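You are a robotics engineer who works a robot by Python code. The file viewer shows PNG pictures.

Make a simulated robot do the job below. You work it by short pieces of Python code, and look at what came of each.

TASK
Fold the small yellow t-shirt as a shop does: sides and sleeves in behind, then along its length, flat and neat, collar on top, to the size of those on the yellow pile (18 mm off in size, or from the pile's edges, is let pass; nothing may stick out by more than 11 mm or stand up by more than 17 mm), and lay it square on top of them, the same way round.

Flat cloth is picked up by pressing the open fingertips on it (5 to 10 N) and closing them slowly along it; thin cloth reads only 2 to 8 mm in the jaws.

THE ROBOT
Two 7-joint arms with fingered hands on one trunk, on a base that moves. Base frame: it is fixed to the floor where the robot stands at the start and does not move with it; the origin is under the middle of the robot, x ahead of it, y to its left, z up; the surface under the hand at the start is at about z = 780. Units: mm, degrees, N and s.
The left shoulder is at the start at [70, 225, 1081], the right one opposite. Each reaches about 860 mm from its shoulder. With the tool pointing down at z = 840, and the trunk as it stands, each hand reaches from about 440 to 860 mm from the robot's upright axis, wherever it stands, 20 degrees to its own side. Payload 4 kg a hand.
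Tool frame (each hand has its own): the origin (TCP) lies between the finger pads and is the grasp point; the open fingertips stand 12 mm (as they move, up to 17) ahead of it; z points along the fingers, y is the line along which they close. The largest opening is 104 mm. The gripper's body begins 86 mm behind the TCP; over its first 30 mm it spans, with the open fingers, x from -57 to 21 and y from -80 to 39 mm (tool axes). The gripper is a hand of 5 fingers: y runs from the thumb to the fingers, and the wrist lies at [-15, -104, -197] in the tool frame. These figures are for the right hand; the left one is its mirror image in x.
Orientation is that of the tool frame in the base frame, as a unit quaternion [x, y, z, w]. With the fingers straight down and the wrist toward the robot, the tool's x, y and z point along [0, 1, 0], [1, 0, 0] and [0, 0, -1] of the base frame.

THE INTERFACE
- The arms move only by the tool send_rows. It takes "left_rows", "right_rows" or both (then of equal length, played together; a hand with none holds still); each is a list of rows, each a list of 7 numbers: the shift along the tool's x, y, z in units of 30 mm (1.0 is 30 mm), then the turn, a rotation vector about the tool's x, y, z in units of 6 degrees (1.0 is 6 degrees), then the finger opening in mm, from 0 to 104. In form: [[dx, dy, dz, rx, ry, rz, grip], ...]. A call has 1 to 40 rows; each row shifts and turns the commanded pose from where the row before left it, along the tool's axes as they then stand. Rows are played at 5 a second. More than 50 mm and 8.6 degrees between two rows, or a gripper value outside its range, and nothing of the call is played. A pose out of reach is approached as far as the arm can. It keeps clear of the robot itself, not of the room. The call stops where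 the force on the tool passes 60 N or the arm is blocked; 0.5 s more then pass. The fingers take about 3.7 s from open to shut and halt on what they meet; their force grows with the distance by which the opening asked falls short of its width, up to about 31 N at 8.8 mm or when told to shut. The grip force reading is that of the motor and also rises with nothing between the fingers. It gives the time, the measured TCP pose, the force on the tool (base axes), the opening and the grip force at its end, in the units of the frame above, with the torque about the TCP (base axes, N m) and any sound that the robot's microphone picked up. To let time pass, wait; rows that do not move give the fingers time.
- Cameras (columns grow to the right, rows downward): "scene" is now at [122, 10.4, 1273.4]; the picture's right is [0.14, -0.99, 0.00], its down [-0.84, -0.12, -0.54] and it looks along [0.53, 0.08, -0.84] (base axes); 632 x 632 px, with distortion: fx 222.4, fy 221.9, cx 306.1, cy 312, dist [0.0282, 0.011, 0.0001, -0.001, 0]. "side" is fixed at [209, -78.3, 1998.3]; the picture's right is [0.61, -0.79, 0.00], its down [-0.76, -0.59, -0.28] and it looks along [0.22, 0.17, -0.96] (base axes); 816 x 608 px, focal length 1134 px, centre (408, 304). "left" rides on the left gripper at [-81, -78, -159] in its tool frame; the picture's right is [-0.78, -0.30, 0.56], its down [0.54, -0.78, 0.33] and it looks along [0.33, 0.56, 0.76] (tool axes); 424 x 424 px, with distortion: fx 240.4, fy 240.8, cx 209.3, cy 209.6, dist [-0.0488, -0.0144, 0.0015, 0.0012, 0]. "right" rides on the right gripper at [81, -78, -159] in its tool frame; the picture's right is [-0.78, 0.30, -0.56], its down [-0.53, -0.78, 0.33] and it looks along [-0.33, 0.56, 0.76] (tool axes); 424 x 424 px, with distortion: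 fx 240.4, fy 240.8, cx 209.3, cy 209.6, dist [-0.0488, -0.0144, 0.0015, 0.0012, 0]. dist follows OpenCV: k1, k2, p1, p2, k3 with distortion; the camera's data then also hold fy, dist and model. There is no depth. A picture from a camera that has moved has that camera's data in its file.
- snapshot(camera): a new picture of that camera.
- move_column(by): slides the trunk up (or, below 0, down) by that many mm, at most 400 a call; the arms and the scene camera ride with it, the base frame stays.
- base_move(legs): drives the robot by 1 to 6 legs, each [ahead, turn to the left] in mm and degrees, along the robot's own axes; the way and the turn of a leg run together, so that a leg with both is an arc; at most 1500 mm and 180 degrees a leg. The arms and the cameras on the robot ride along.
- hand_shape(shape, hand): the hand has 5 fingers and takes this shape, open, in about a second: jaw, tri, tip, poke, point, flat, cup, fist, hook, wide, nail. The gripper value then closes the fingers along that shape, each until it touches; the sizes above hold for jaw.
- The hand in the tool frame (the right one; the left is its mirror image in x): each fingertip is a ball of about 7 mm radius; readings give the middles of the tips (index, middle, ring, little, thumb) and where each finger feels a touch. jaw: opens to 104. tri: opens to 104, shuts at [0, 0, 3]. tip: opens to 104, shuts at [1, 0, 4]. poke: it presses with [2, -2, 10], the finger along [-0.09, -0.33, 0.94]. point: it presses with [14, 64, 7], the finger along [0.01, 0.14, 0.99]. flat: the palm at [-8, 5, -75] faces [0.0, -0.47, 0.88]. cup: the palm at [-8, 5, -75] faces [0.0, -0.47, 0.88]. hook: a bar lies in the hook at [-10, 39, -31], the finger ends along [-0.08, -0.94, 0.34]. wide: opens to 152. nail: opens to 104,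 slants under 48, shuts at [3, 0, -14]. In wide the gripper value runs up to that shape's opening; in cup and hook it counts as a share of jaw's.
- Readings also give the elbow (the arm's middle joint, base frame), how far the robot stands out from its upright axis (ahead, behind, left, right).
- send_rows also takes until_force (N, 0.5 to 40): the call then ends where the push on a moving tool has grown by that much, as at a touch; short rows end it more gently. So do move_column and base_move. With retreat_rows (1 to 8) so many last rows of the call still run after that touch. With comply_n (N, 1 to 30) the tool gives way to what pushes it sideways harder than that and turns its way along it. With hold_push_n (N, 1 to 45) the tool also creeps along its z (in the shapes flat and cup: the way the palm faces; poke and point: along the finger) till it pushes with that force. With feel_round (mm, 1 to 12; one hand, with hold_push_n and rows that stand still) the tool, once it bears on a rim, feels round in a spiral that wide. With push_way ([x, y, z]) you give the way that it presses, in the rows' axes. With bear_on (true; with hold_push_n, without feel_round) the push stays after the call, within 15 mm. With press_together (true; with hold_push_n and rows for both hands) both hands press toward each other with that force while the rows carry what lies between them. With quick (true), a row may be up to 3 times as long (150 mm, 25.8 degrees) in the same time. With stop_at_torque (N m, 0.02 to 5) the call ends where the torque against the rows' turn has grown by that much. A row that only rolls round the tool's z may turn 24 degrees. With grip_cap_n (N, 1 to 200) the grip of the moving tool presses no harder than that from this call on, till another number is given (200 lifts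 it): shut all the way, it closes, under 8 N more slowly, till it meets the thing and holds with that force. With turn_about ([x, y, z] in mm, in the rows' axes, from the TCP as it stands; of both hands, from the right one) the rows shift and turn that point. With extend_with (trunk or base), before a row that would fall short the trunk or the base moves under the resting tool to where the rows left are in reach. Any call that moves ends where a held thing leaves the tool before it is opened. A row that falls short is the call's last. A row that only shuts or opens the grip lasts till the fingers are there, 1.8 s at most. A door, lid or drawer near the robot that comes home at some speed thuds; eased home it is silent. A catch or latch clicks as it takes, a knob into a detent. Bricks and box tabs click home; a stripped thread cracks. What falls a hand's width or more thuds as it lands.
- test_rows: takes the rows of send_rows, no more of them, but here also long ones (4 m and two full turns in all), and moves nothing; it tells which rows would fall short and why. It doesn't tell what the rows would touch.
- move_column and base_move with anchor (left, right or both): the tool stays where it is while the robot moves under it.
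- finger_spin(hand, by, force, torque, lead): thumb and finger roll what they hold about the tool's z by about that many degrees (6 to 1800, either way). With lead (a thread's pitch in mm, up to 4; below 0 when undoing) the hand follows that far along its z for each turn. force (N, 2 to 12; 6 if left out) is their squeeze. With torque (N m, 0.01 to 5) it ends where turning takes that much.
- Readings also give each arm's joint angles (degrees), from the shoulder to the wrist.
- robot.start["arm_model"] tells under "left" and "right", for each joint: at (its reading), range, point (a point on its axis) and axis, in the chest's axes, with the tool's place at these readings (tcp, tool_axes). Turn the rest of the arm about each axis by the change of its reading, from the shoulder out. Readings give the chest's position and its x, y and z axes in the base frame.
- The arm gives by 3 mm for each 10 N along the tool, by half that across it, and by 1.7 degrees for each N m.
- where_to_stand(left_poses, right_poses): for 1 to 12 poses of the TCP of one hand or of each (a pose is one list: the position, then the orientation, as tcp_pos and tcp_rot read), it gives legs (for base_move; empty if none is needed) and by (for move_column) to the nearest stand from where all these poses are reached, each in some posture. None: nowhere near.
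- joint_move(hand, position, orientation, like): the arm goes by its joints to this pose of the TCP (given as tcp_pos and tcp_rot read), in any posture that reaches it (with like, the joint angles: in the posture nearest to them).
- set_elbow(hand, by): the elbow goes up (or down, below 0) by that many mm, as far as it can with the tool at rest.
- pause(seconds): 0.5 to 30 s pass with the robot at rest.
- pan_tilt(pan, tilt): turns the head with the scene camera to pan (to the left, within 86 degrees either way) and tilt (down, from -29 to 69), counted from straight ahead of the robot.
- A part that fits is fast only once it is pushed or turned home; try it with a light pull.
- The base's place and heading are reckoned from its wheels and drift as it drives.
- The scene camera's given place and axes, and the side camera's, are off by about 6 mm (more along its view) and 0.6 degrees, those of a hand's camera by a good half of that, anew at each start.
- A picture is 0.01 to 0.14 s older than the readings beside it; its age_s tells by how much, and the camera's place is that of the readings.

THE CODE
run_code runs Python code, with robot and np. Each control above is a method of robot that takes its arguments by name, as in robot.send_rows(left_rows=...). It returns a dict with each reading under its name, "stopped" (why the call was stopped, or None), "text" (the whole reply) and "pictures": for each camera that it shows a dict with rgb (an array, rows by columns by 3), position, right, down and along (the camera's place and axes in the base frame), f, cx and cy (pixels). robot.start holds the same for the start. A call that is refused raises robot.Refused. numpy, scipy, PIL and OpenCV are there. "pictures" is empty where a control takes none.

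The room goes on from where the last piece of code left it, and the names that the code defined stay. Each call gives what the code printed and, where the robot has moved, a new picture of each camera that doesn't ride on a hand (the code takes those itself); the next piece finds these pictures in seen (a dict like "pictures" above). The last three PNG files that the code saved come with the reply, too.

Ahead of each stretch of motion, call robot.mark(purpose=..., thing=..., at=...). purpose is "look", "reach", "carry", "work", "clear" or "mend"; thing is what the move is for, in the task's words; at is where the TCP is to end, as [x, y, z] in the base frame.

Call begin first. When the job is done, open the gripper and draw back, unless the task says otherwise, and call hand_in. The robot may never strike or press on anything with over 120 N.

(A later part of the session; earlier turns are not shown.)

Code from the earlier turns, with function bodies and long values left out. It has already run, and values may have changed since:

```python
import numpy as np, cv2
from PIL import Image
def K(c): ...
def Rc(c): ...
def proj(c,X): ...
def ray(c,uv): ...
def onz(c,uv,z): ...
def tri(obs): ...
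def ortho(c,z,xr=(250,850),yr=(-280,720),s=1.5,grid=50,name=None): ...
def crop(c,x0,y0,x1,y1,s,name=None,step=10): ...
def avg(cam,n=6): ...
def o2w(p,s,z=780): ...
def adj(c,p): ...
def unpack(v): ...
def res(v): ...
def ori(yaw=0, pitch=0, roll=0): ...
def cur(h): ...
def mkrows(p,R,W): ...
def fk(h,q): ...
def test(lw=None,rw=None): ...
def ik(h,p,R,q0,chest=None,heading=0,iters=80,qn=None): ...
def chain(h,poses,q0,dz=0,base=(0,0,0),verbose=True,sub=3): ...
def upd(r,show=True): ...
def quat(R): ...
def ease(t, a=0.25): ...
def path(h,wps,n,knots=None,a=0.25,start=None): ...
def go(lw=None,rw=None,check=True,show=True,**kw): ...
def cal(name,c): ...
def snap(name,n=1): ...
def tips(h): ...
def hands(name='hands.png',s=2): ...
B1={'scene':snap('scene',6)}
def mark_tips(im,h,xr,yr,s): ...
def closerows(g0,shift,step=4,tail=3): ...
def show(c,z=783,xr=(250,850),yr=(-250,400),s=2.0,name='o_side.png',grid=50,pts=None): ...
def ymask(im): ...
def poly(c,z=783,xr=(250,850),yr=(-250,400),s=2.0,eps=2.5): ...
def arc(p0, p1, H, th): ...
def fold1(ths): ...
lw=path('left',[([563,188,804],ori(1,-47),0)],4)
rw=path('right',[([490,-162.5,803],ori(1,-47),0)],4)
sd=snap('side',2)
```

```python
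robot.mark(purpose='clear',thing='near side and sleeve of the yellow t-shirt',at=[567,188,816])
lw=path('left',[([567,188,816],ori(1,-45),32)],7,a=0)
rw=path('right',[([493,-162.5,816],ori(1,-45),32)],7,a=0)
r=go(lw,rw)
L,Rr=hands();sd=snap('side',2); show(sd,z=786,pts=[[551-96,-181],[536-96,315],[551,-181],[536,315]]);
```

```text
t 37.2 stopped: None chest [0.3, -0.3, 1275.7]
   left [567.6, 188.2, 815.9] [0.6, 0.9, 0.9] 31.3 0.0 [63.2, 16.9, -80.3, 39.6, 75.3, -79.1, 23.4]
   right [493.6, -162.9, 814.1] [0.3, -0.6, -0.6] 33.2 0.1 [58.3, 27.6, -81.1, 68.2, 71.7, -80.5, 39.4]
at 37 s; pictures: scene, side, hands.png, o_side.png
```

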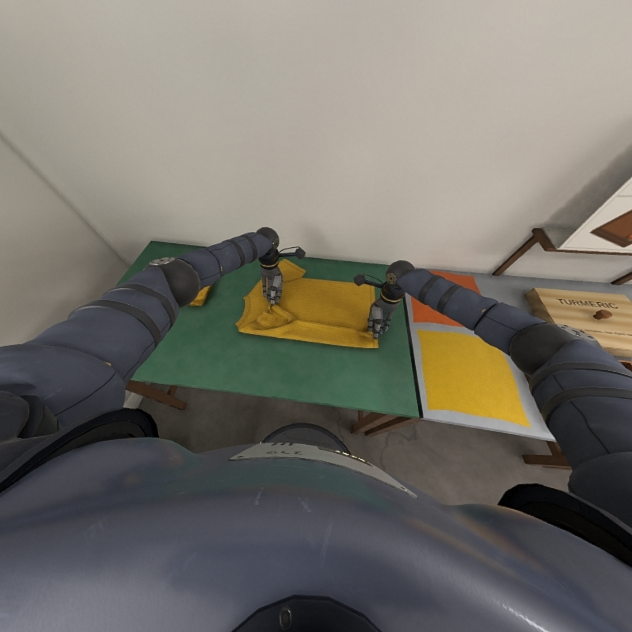

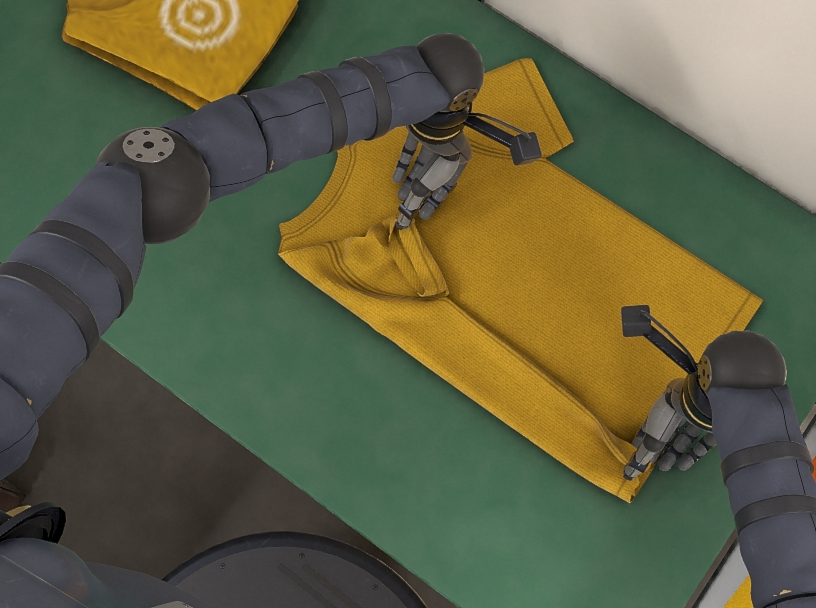

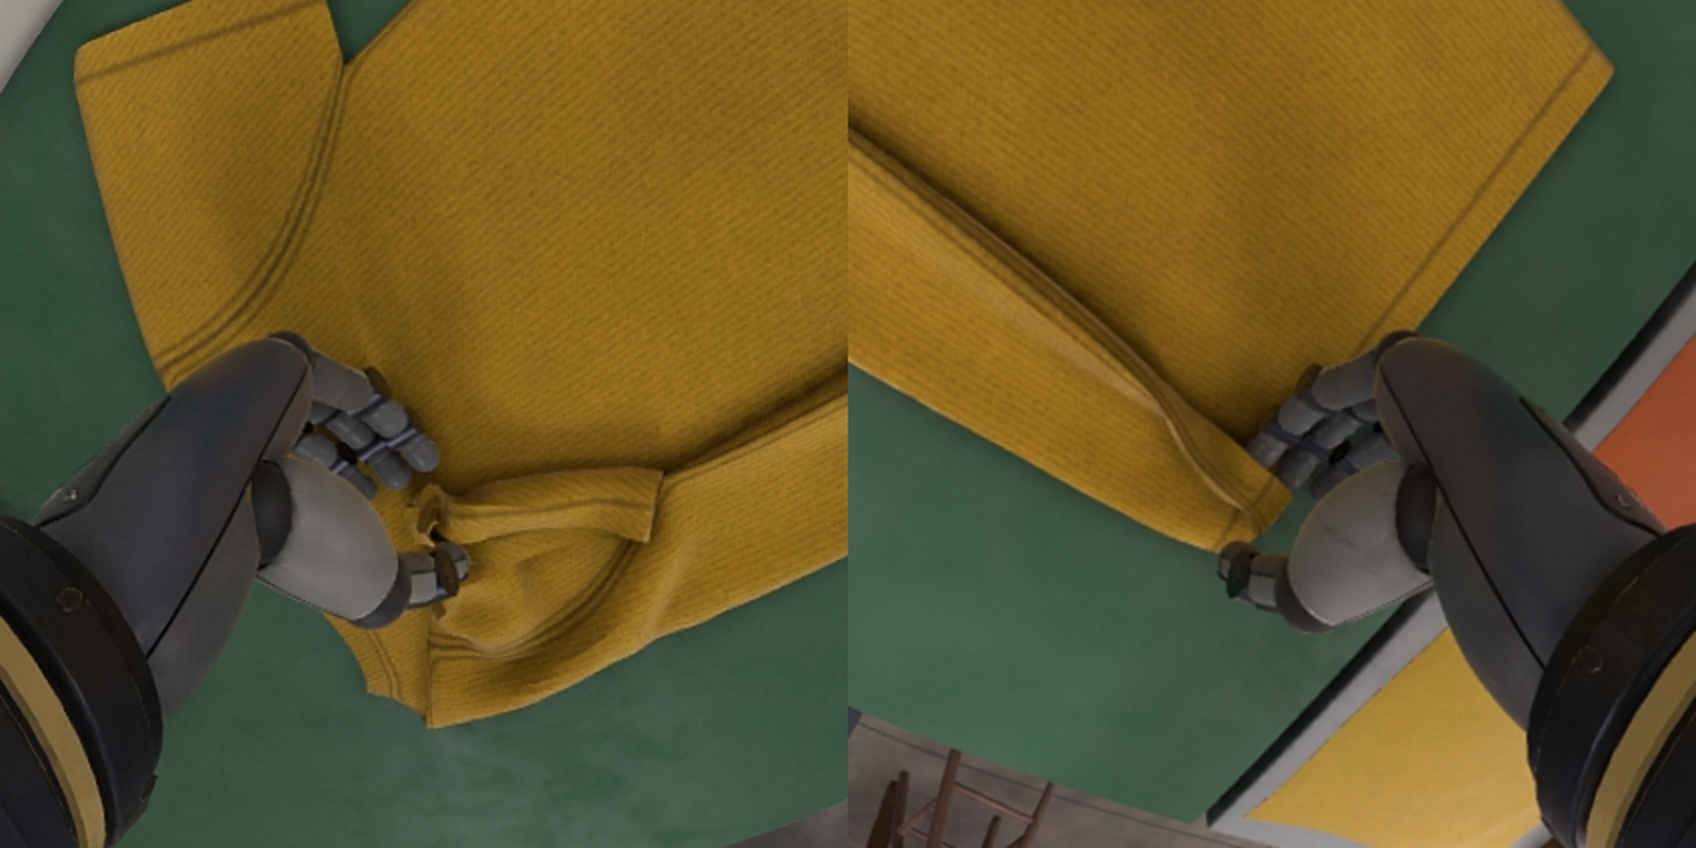

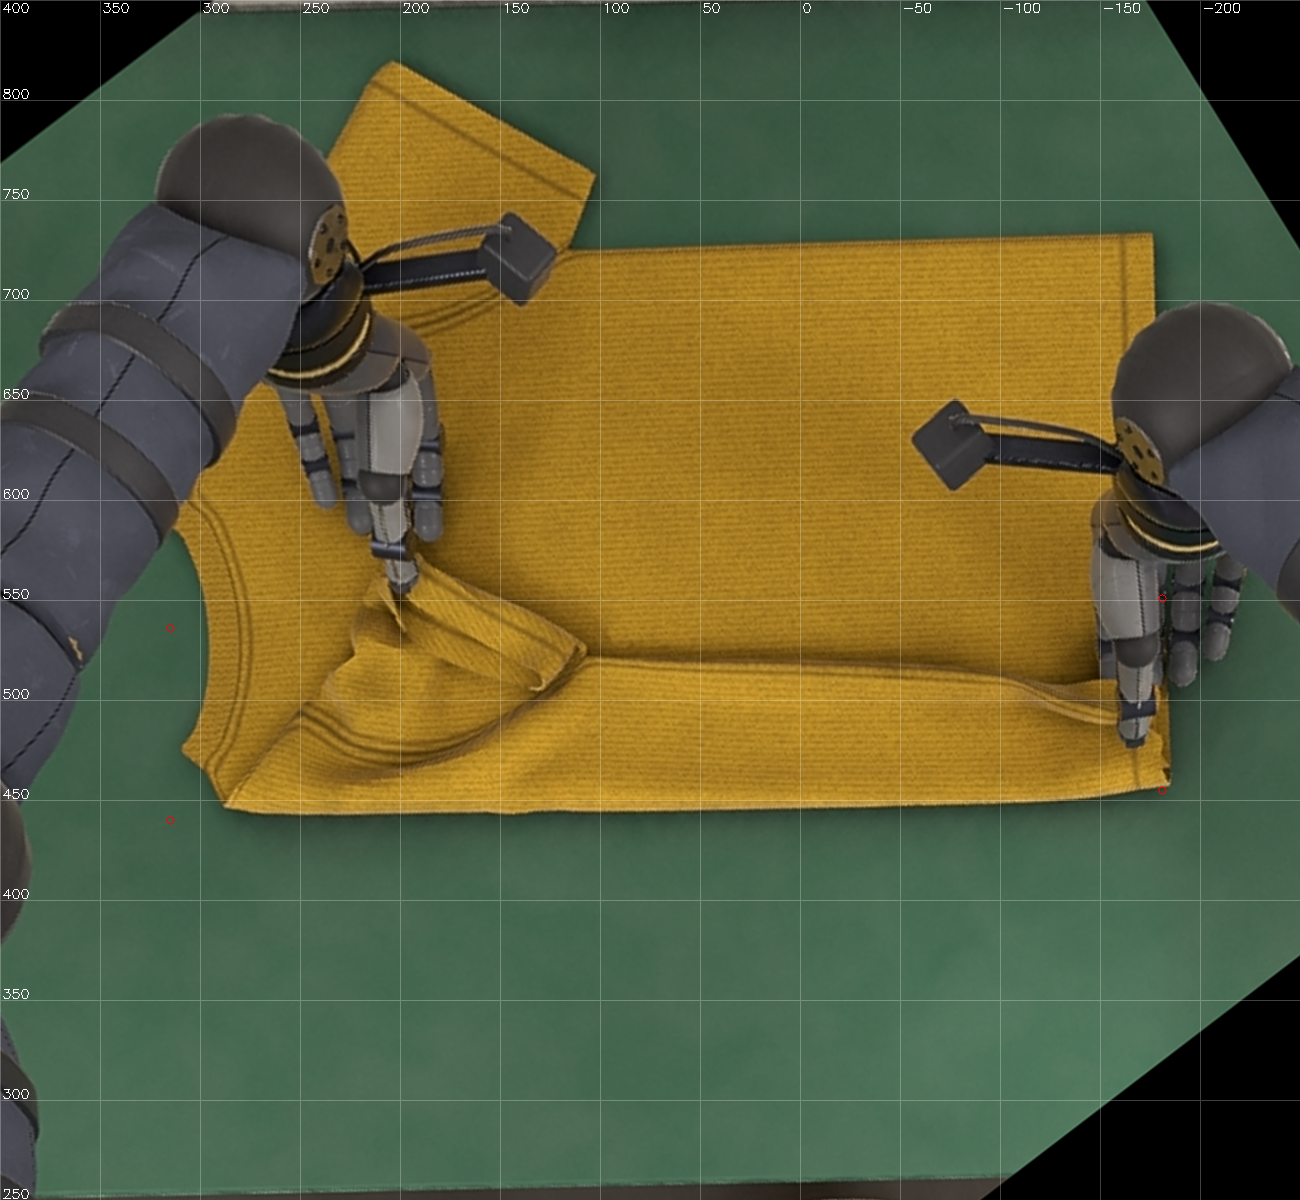

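```python
sd=snap('side',5)
Image.fromarray(np.hstack([crop(L,190,220,350,370,5,step=20),crop(sd,310,180,470,330,5,step=20)])).save('p1.png')
Image.fromarray(np.hstack([crop(Rr,100,150,260,300,5,step=20),crop(sd,520,370,680,520,5,step=20)])).save('p2.png')
print(tips('left').round(1),tips('right').round(1))
```

```text
[[580.4 182.4 796.6]
 [580.6 199.4 796.6]
 [584.5 216.  798.7]
 [594.  231.9 807. ]
 [548.2 188.6 830.4]] [[ 506.3 -157.1  794.3]
 [ 507.1 -173.5  794.9]
 [ 509.8 -189.8  798.2]
 [ 519.6 -205.3  805.2]
 [ 474.4 -163.8  829.5]]
at 37 s; pictures: p1.png, p2.png
```

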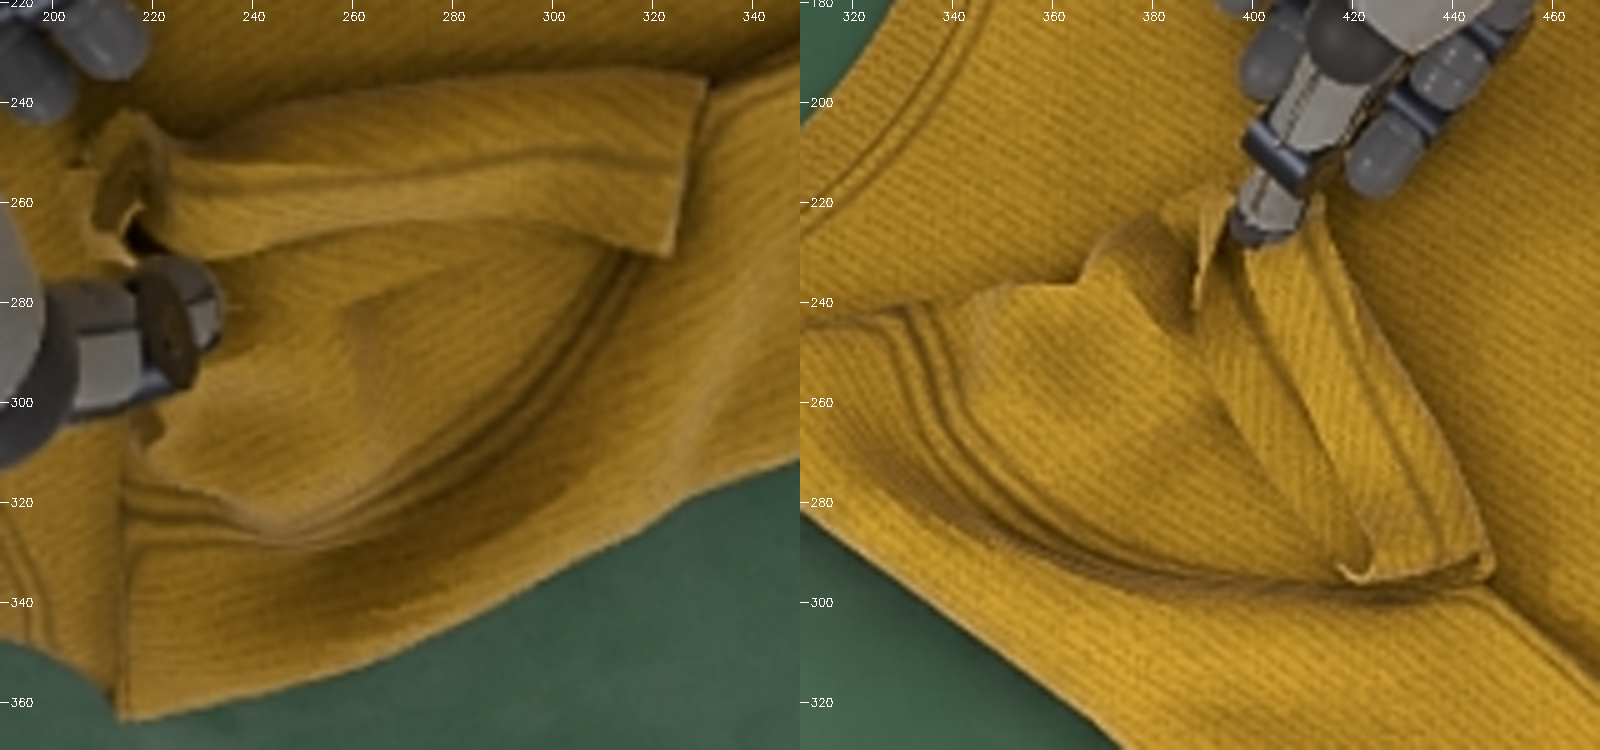

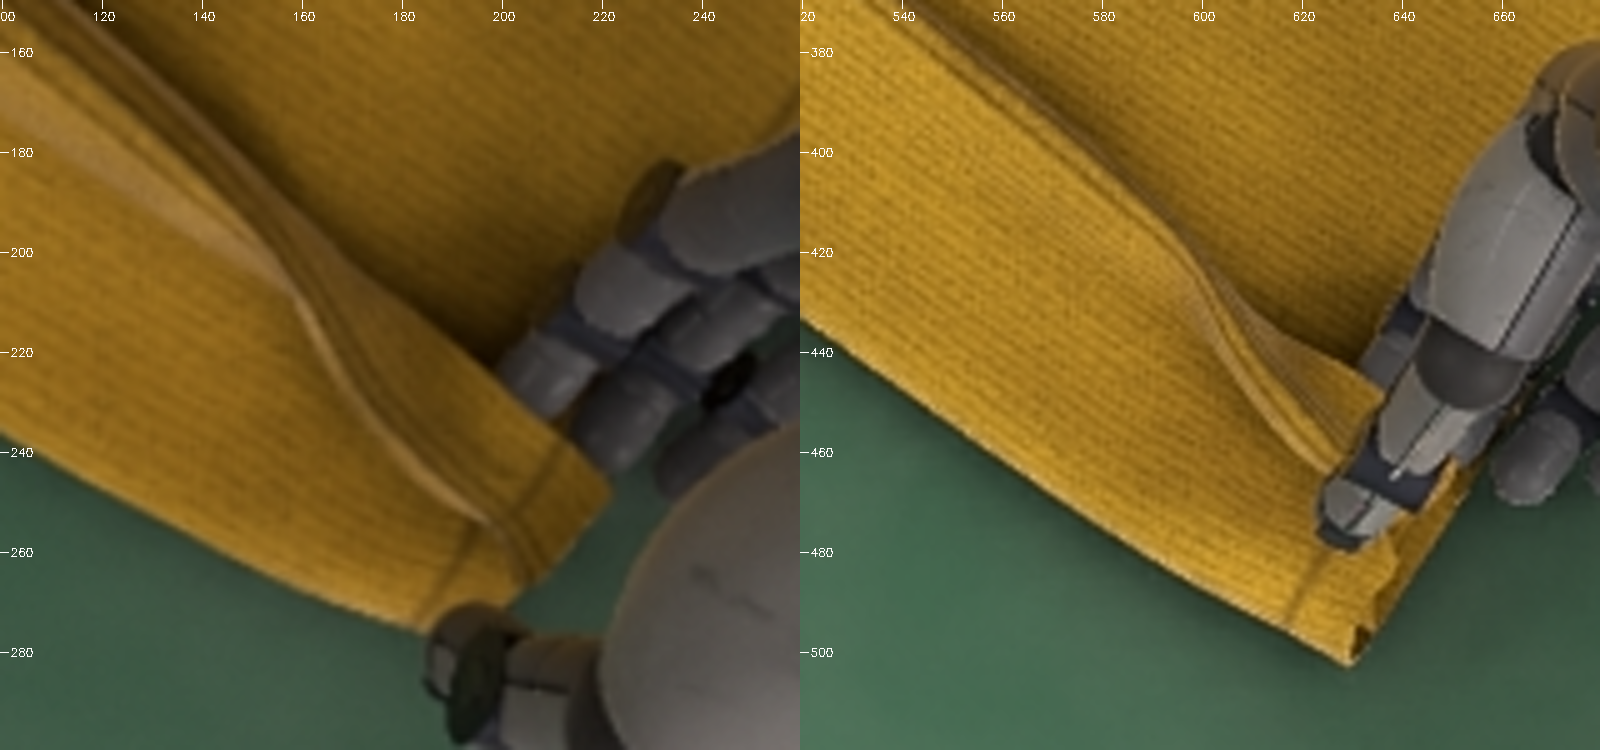

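```python
for n,a,b in [('cuff low corner',(323,270),(423,294)),('cuff fold low',(331,236),(448,293)),('shoulder',(213,363),(279,254)),('armhole top',(214,322),(330,241)),('wrinkle',(217,311),(346,237)),('cuff stitch at low seam',(327,254),(438,292)),('cuff edge near tip',(228,271),(399,229))]:
    X,e=tri([(L,a),(sd,b)]); print(n,X.round(1),e)
for n,a,b in [('hem corner',(204,267),(641,471)),('hem loop',(222,248),(651,461)),('edge',(160,208),(600,428))]:
    X,e=tri([(Rr,a),(sd,b)]); print(n,X.round(1),e)
def stereo(c1,c2,xr,yr,zs,s=1.5,win=15):
    out=[]
    def hp(im):
        g=cv2.cvtColor(im,cv2.COLOR_RGB2GRAY).astype(np.float32); g=cv2.GaussianBlur(g,(0,0),1.0); return g-cv2.GaussianBlur(g,(0,0),5)
    for z in zs:
        a=hp(ortho(c1,z,xr,yr,s,0));b=hp(ortho(c2,z,xr,yr,s,0)); B=lambda x:cv2.GaussianBlur(x,(0,0),win/2)
        out.append(B(a*b)/np.sqrt(B(a*a)*B(b*b)+1e-6))
    out=np.array(out); return np.array(zs)[out.argmax(0)],out.max(0)
zs=np.arange(778,825,1.);xr=(430,600);yr=(60,310)
Z,Q=stereo(L,sd,xr,yr,zs,s=2,win=14)
np.set_printoptions(linewidth=250,suppress=True)
print('    y',[int(yr[1]-j/2) for j in range(20,Z.shape[1],30)])
for i in range(10,Z.shape[0],20): print(int(xr[1]-i/2),' ',[int(Z[i,j]-780) if Q[i,j]>0.55 else '.' for j in range(20,Z.shape[1],30)])
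```

```text
cuff low corner [504.2 125.2 803.8] [array([-0.7,  0.5]), array([0.5, 0.3])]
cuff fold low [523.8 105.5 796.7] [array([-0.4,  0.3]), array([0.3, 0.1])]
shoulder [446.4 284.9 790.3] [array([-0.3,  0.1]), array([0.1, 0.2])]
armhole top [493.4 248.9 789. ] [array([-0.7,  0.2]), array([0.3, 0.6])]
wrinkle [506.6 235.5 793.5] [array([-1.6,  0.5]), array([0.7, 1.4])]
cuff stitch at low seam [516.  114.6 804.1] [array([ 0.5, -0.4]), array([-0.4, -0.2])]
cuff edge near tip [546.2 190.6 809.6] [array([-1.4,  0.5]), array([0.6, 1. ])]
hem corner [ 483.9 -170.5  817.7] [array([3.5, 0.3]), array([-2.8, -0. ])]
hem loop [ 502.  -175.2  808.7] [array([ 1.4, -0. ]), array([-1.1,  0.1])]
edge [ 499.8 -113.5  805.6] [array([0.1, 0. ]), array([-0., -0.])]
    y [300, 285, 270, 255, 240, 225, 210, 195, 180, 165, 150, 135, 120, 105, 90, 75]
595   ['.', '.', '.', '.', '.', '.', '.', '.', 16, 6, 6, 6, 6, 6, 6, 6]
585   ['.', '.', '.', '.', '.', '.', '.', '.', '.', 6, 6, 6, 6, 6, 6, 6]
575   ['.', '.', '.', '.', '.', '.', '.', '.', 18, 6, 5, 5, 5, 5, 5, 5]
565   [7, 26, '.', '.', '.', '.', '.', '.', '.', '.', 5, 5, 5, 5, 5, 5]
555   ['.', '.', '.', '.', '.', '.', '.', '.', 29, 28, 14, '.', 5, 5, 5, 5]
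545   ['.', '.', '.', '.', '.', '.', '.', '.', '.', 27, 39, 14, 14, 4, 4, 4]
535   ['.', '.', '.', '.', '.', '.', '.', '.', 3, 18, 24, 38, 15, '.', 4, 4]
525   [-2, '.', '.', '.', '.', '.', '.', '.', -2, 17, 17, 21, 24, 15, 12, 11]
515   [-2, '.', '.', '.', '.', 25, '.', 23, 17, 13, '.', '.', 21, 14, 15, 16]
505   [-2, -2, '.', '.', '.', '.', '.', '.', '.', '.', '.', '.', 22, 13, '.', '.']
495   ['.', -2, '.', '.', '.', '.', '.', '.', '.', 8, 8, '.', '.', '.', 11, 11]
485   ['.', -2, '.', '.', 3, 15, '.', '.', 8, '.', '.', '.', '.', 11, 10, 10]
475   ['.', '.', '.', '.', 10, 15, '.', 15, 9, 4, '.', '.', '.', 11, 11, 11]
465   [1, '.', '.', '.', '.', '.', '.', 10, 40, 23, '.', '.', '.', '.', '.', '.']
455   [1, '.', '.', '.', '.', '.', '.', '.', '.', '.', '.', '.', '.', '.', '.', '.']
445   ['.', '.', 11, 12, 14, 15, 15, 14, 12, 11, 8, 9, 10, 9, 10, 9]
435   ['.', 11, 12, 13, 14, 15, 15, 14, 13, 11, 8, 9, 10, 10, 10, 10]
at 37 s; pictures: none, as the robot has not moved
```

```python
def by_thumb(p,R,g): return (np.array(p,float)-R@np.array([0,-(g/2+7.5),3.5]),R,g)
def by_fing(p,R,g): return (np.array(p,float)-R@np.array([0,(g/2+7.5),3.7]),R,g)
robot.mark(purpose='work',thing='cuff and hem edge of the yellow t-shirt',at=[645,140,825])
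kn=[0,.2,.38,.5,.66,.86,1]
lw=path('left',[by_thumb([533,182,834],ori(-5,-20),40),by_thumb([510,170,816],ori(-12,8),48),by_thumb([508,168,799],ori(-15,16),50),by_thumb([545,156,797],ori(-15,16),50),by_thumb([600,142,795],ori(-12,16),50),by_thumb([625,145,815],ori(-8,12),46)],26,knots=kn,a=0.1)
rw=path('right',[by_thumb([470,-162,826],ori(1,-22),40),by_thumb([467,-160,812],ori(1,5),48),by_thumb([470,-158,800],ori(1,16),50),by_thumb([503,-157,797],ori(1,16),50),by_thumb([552,-156,795],ori(1,16),50),by_thumb([580,-156,815],ori(1,12),46)],26,knots=kn,a=0.1)
r=go(lw,rw)
L,Rr=hands();sd=snap('side',2); show(sd,z=786,pts=[[551-96,-181],[536-96,315],[551,-181],[536,315]]);
```

```text
t 43.0 stopped: None chest [0.2, 0.0, 1275.6]
   left [653.9, 141.4, 824.7] [-1.7, -1.1, -0.6] 46.2 0.1 [52.9, 31.4, -82.1, 76.8, 13.4, -40.9, 68.6]
   right [609.3, -155.6, 825.6] [0.4, 0.4, -0.7] 45.6 0.1 [51.4, 36.3, -85.1, 88.4, 6.6, -51.9, 81.2]
at 43 s; pictures: scene, side, hands.png, o_side.png
```

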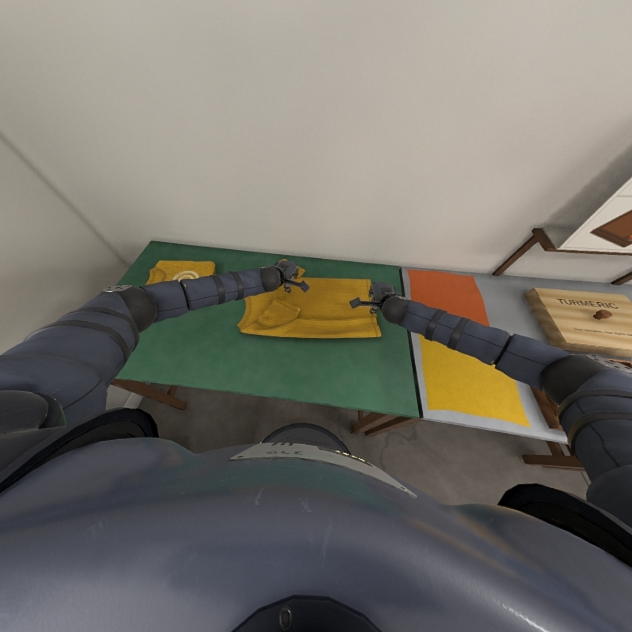

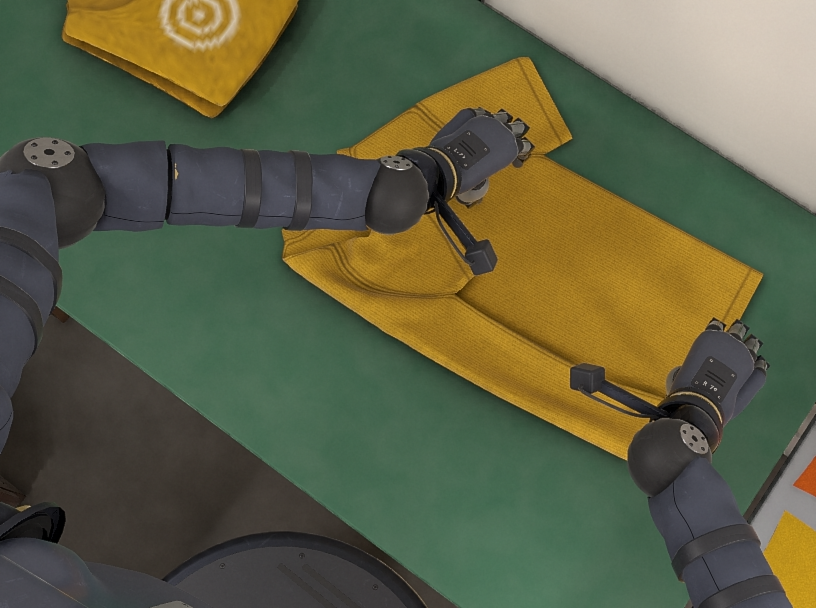

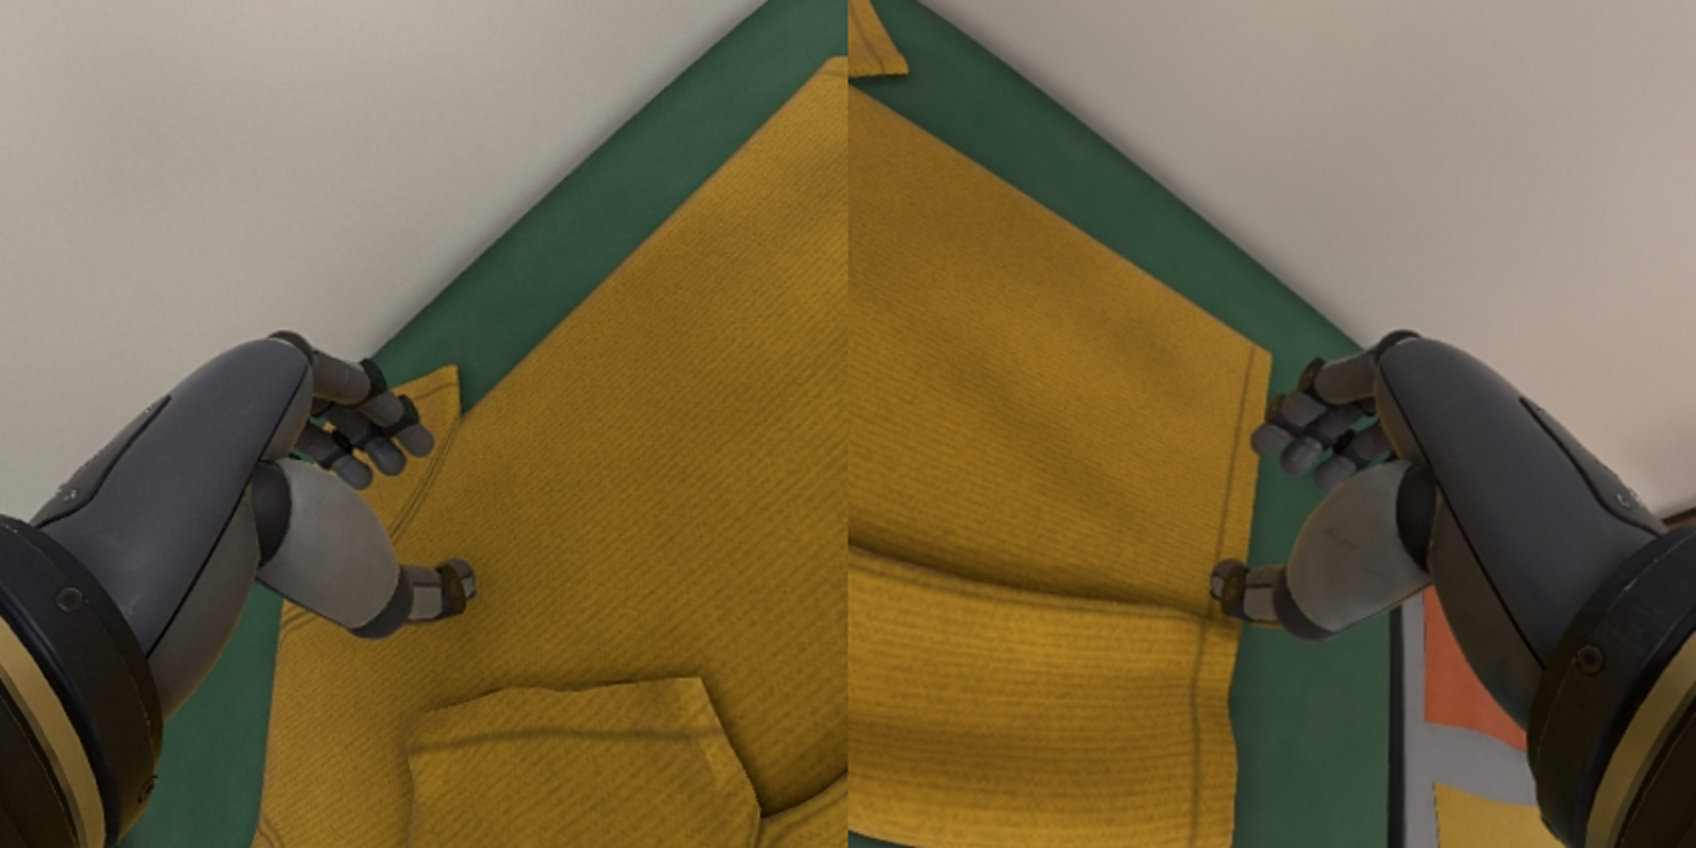

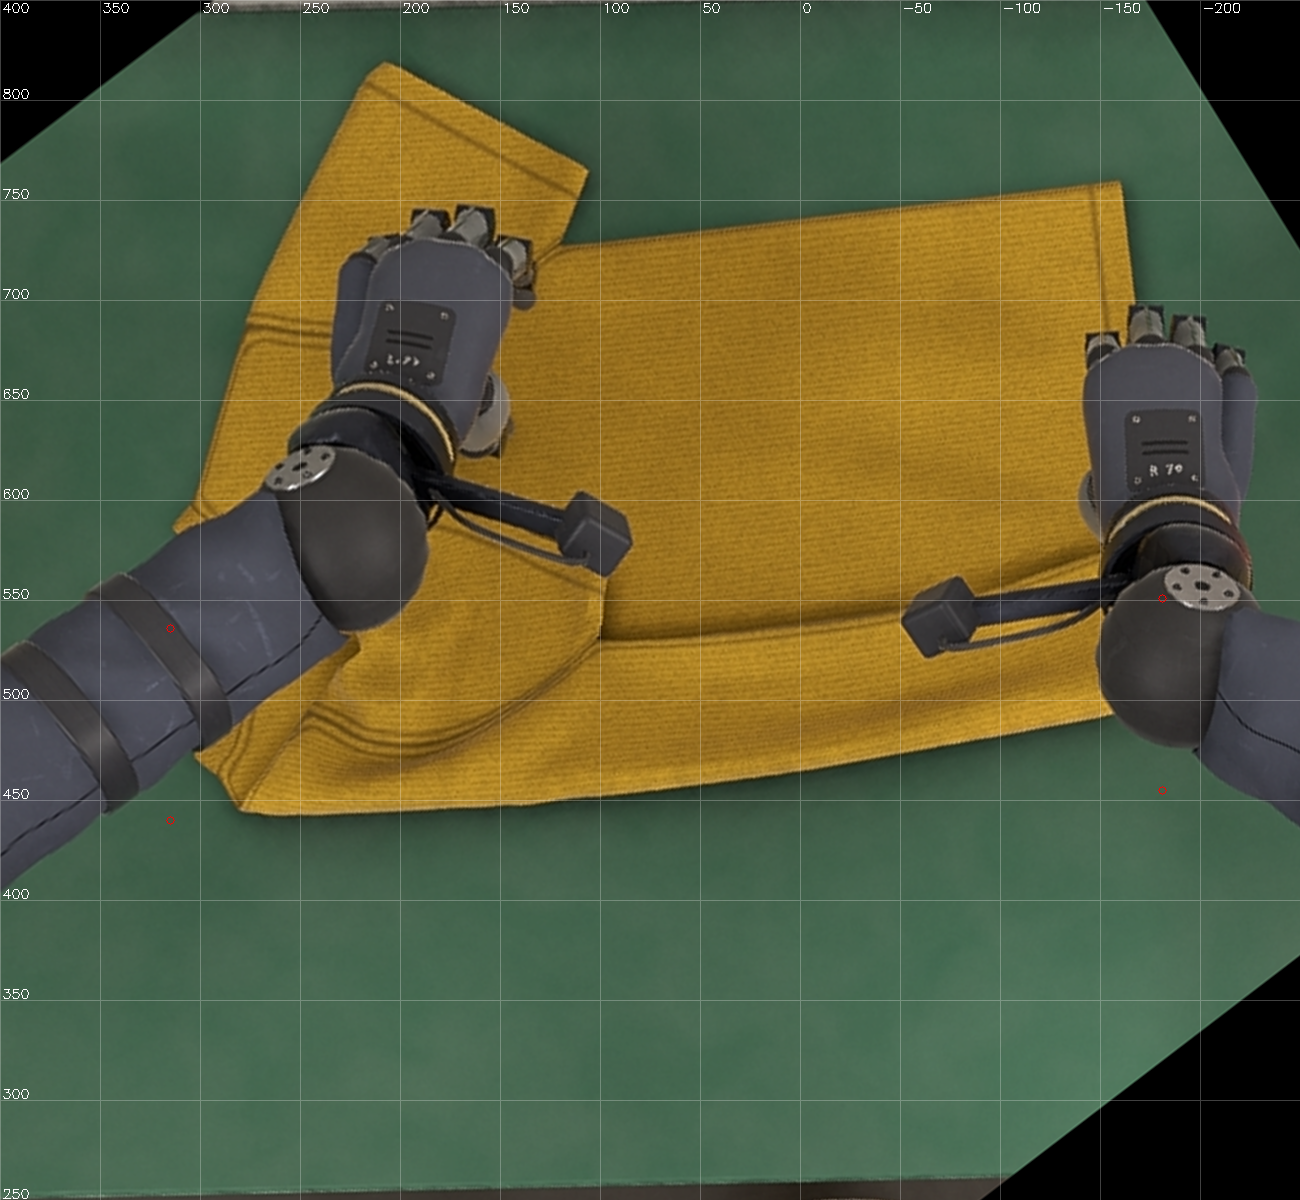

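```python
print(onz(B1['side'],(612,482),862),onz(B1['side'],(612,482),850))
robot.mark(purpose='reach',thing='far sleeve and hem corner of the yellow t-shirt',at=[770,200,835])
r=upd(robot.move_column(by=-165,anchor='both'))
lw=path('left',[([720,180,842],ori(0,5),38),([772,200,830],ori(3,0),32)],9)
rw=path('right',[([680,-150,842],ori(3,5),38),([726,-143,830],ori(6,0),32)],9)
r=go(lw,rw)
L,Rr=hands();sd=snap('side',3);sc=snap('scene',5); show(sd,z=784);show(sc,z=784,name='o_scene.png');
```

```text
[ 448.58108086 -152.4989826   862.        ] [ 451.10104583 -153.2792921   850.        ]
t 45.9 stopped: None chest [0.2, -0.0, 1113.5]
   left [654.1, 141.1, 825.7] [-0.9, 1.4, 0.5] 46.2 0.1 [68.4, 39.2, -80.5, 95.2, 31.5, -56.8, 60.9]
   right [609.4, -155.9, 826.1] [-0.5, 0.8, -0.7] 45.4 0.1 [66.1, 43.4, -80.5, 106.4, 25.5, -67.1, 71.4]
t 48.0 stopped: None chest [0.2, -0.2, 1113.6]
   left [771.9, 199.7, 828.6] [-1.5, 0.2, 1.9] 32.7 0.0 [76.4, 20.3, -75.8, 46.3, 54.7, -56.1, 34.0]
   right [725.4, -142.9, 828.8] [-0.6, 0.1, -0.5] 32.7 0.1 [74.3, 24.7, -77.0, 64.4, 52.8, -58.8, 38.4]
at 48 s; pictures: scene, side, hands.png, o_side.png, o_scene.png
```

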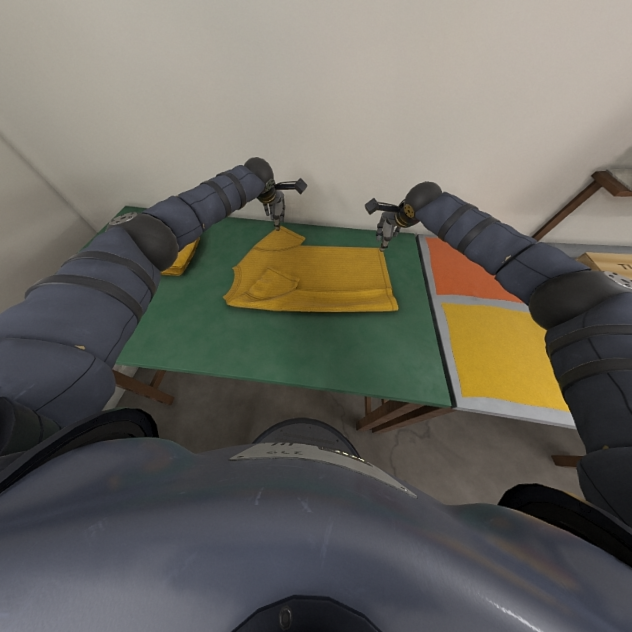

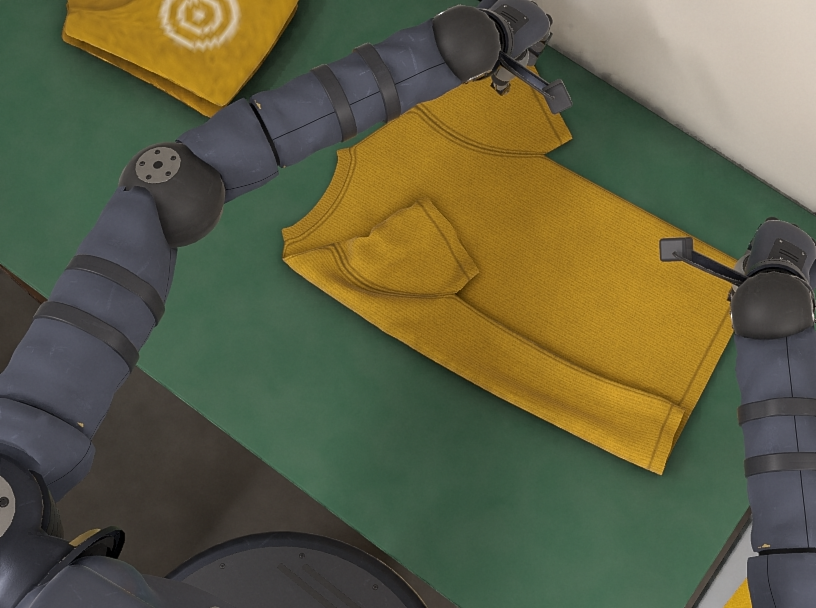

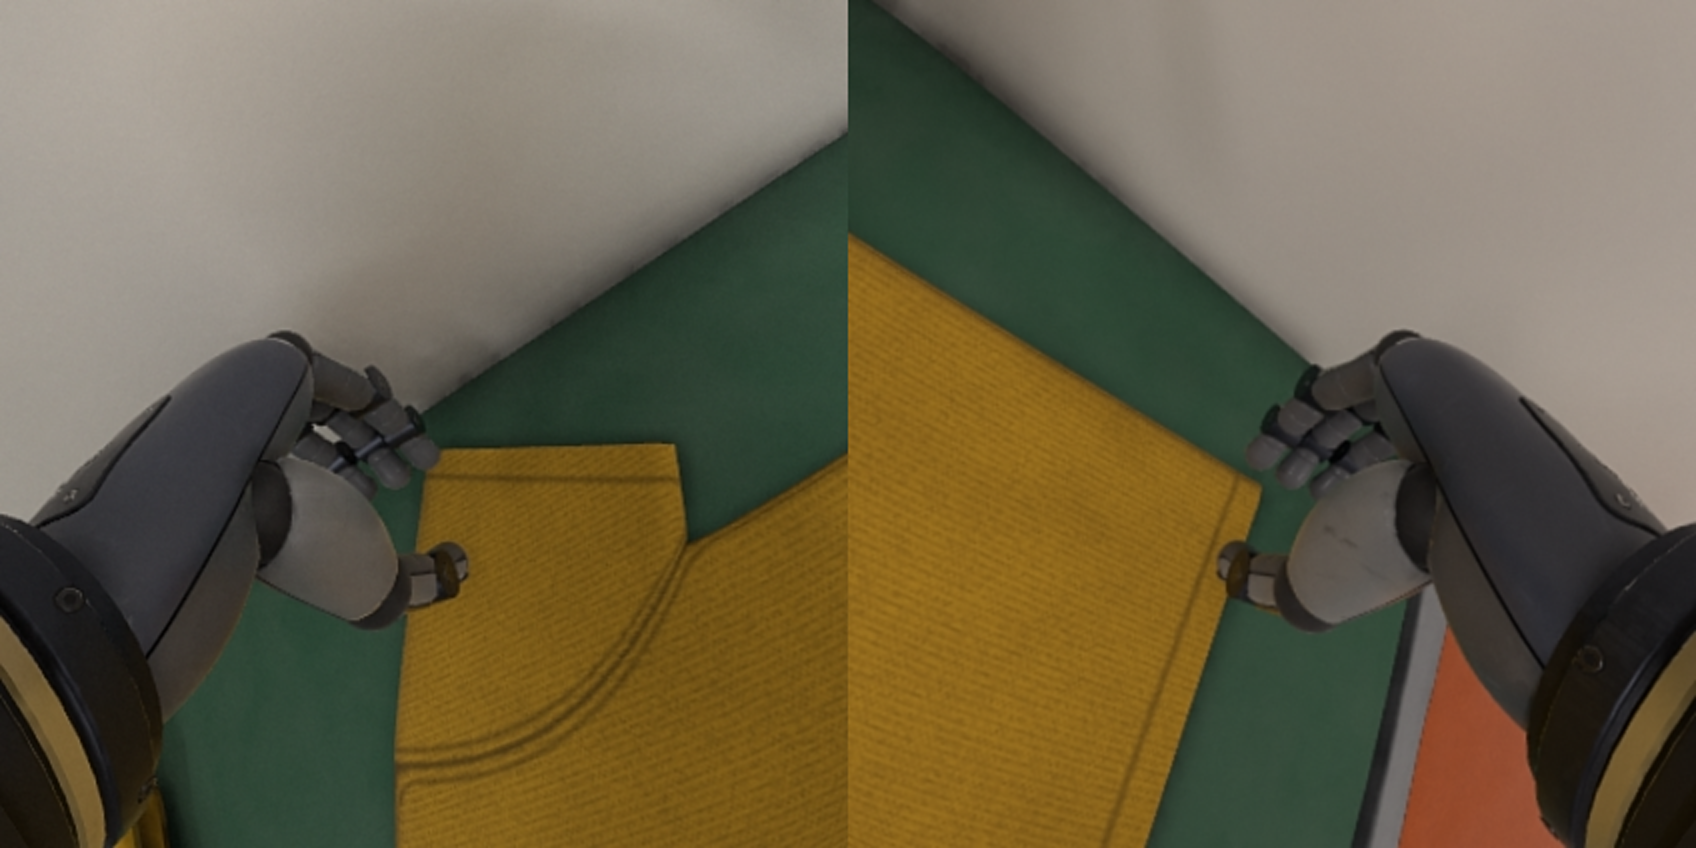

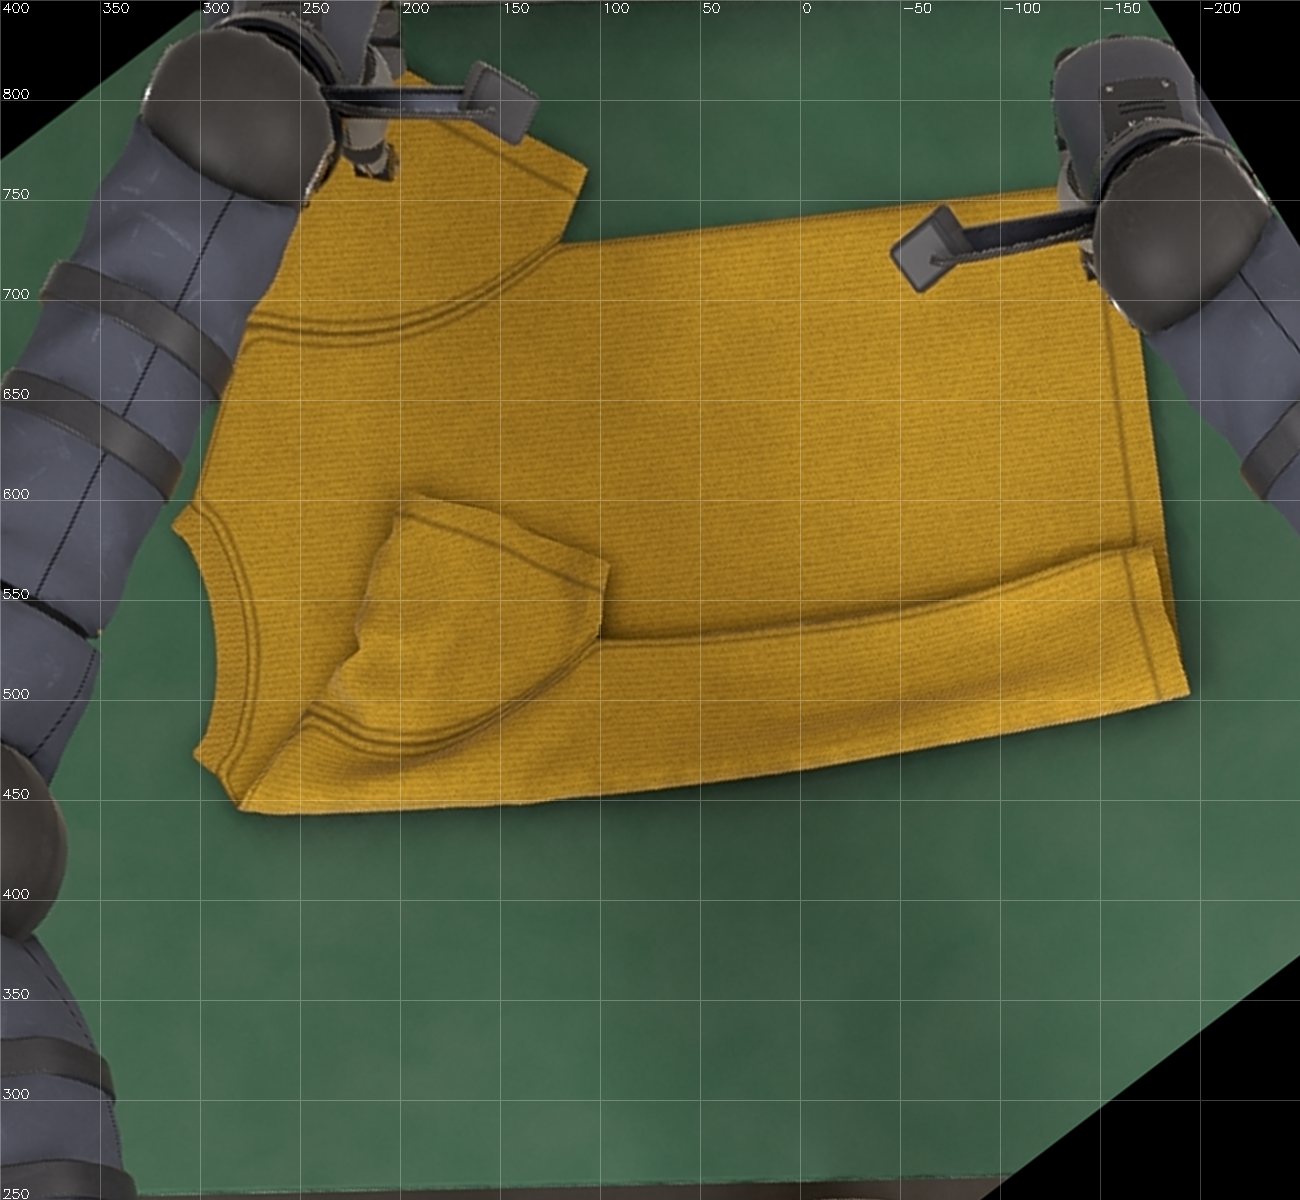

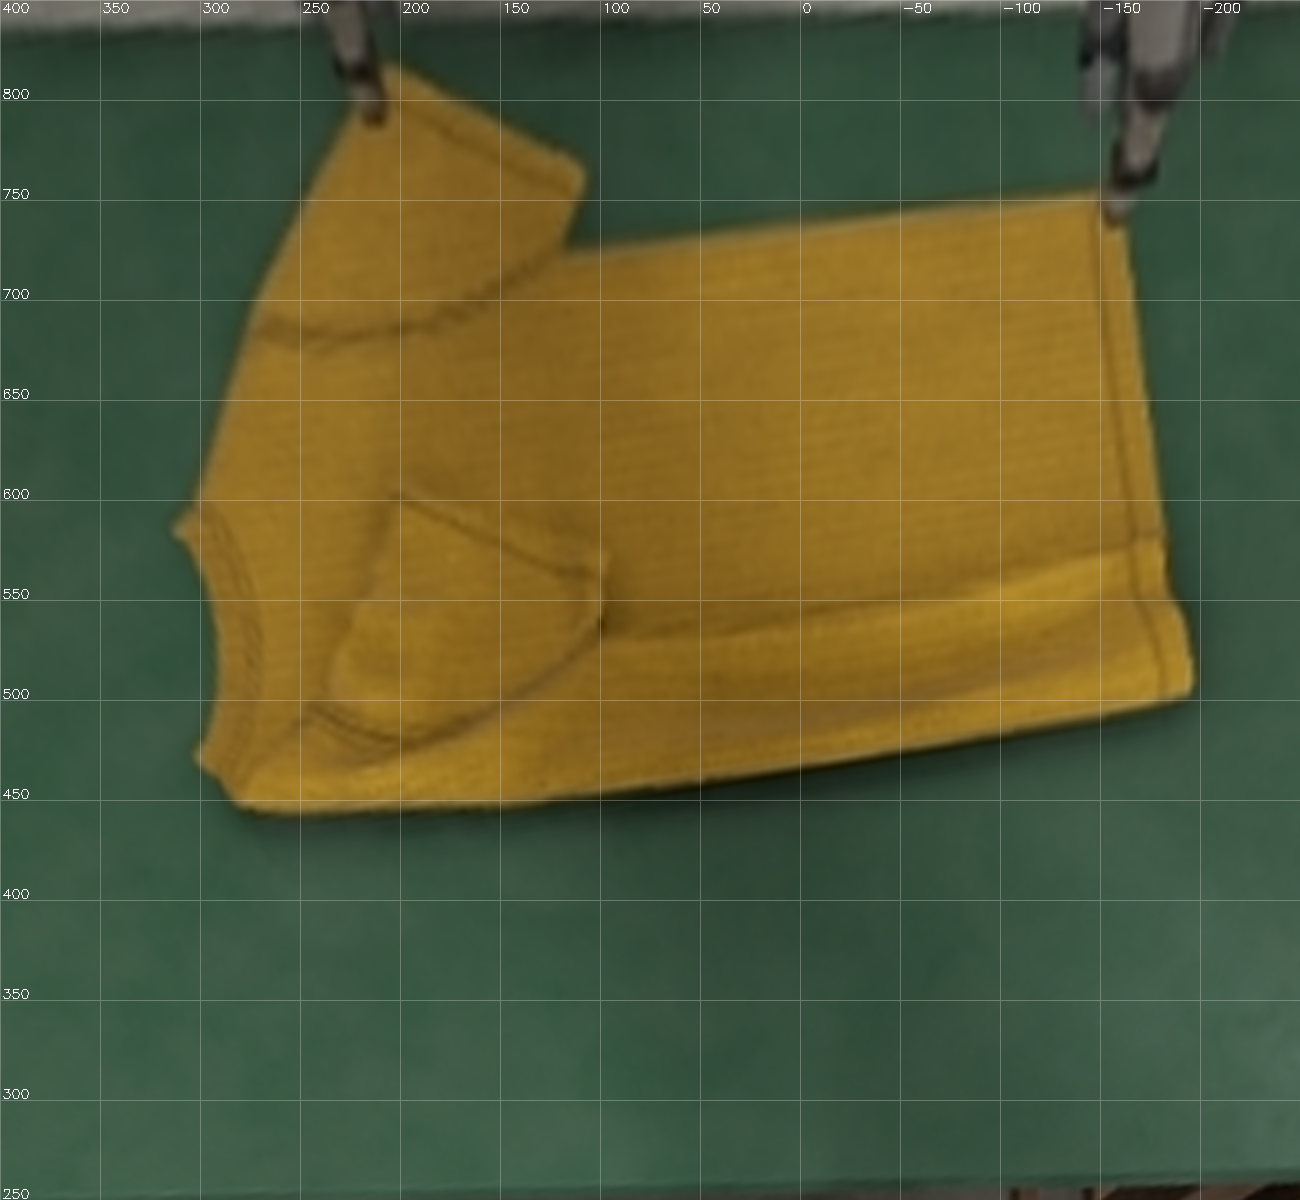

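```python
sd=snap('side',6);sc=snap('scene',8)
Image.fromarray(np.hstack([crop(sc,340,240,420,320,10,step=10),crop(sd,560,330,720,490,5,step=20)])).save('p1.png')
crop(sc,210,230,410,325,8,'p2.png',step=10)
xr=(690,890);yr=(110,310);a=mark_tips(ortho(L,783,xr,yr,3.5,grid=20),'left',xr,yr,3.5)
xr=(640,840);yr=(-240,-40);b=mark_tips(ortho(Rr,783,xr,yr,3.5,grid=20),'right',xr,yr,3.5)
Image.fromarray(np.hstack([a,b])).save('o_h.png')
```

```text
at 48 s; pictures: p1.png, p2.png, o_h.png
```

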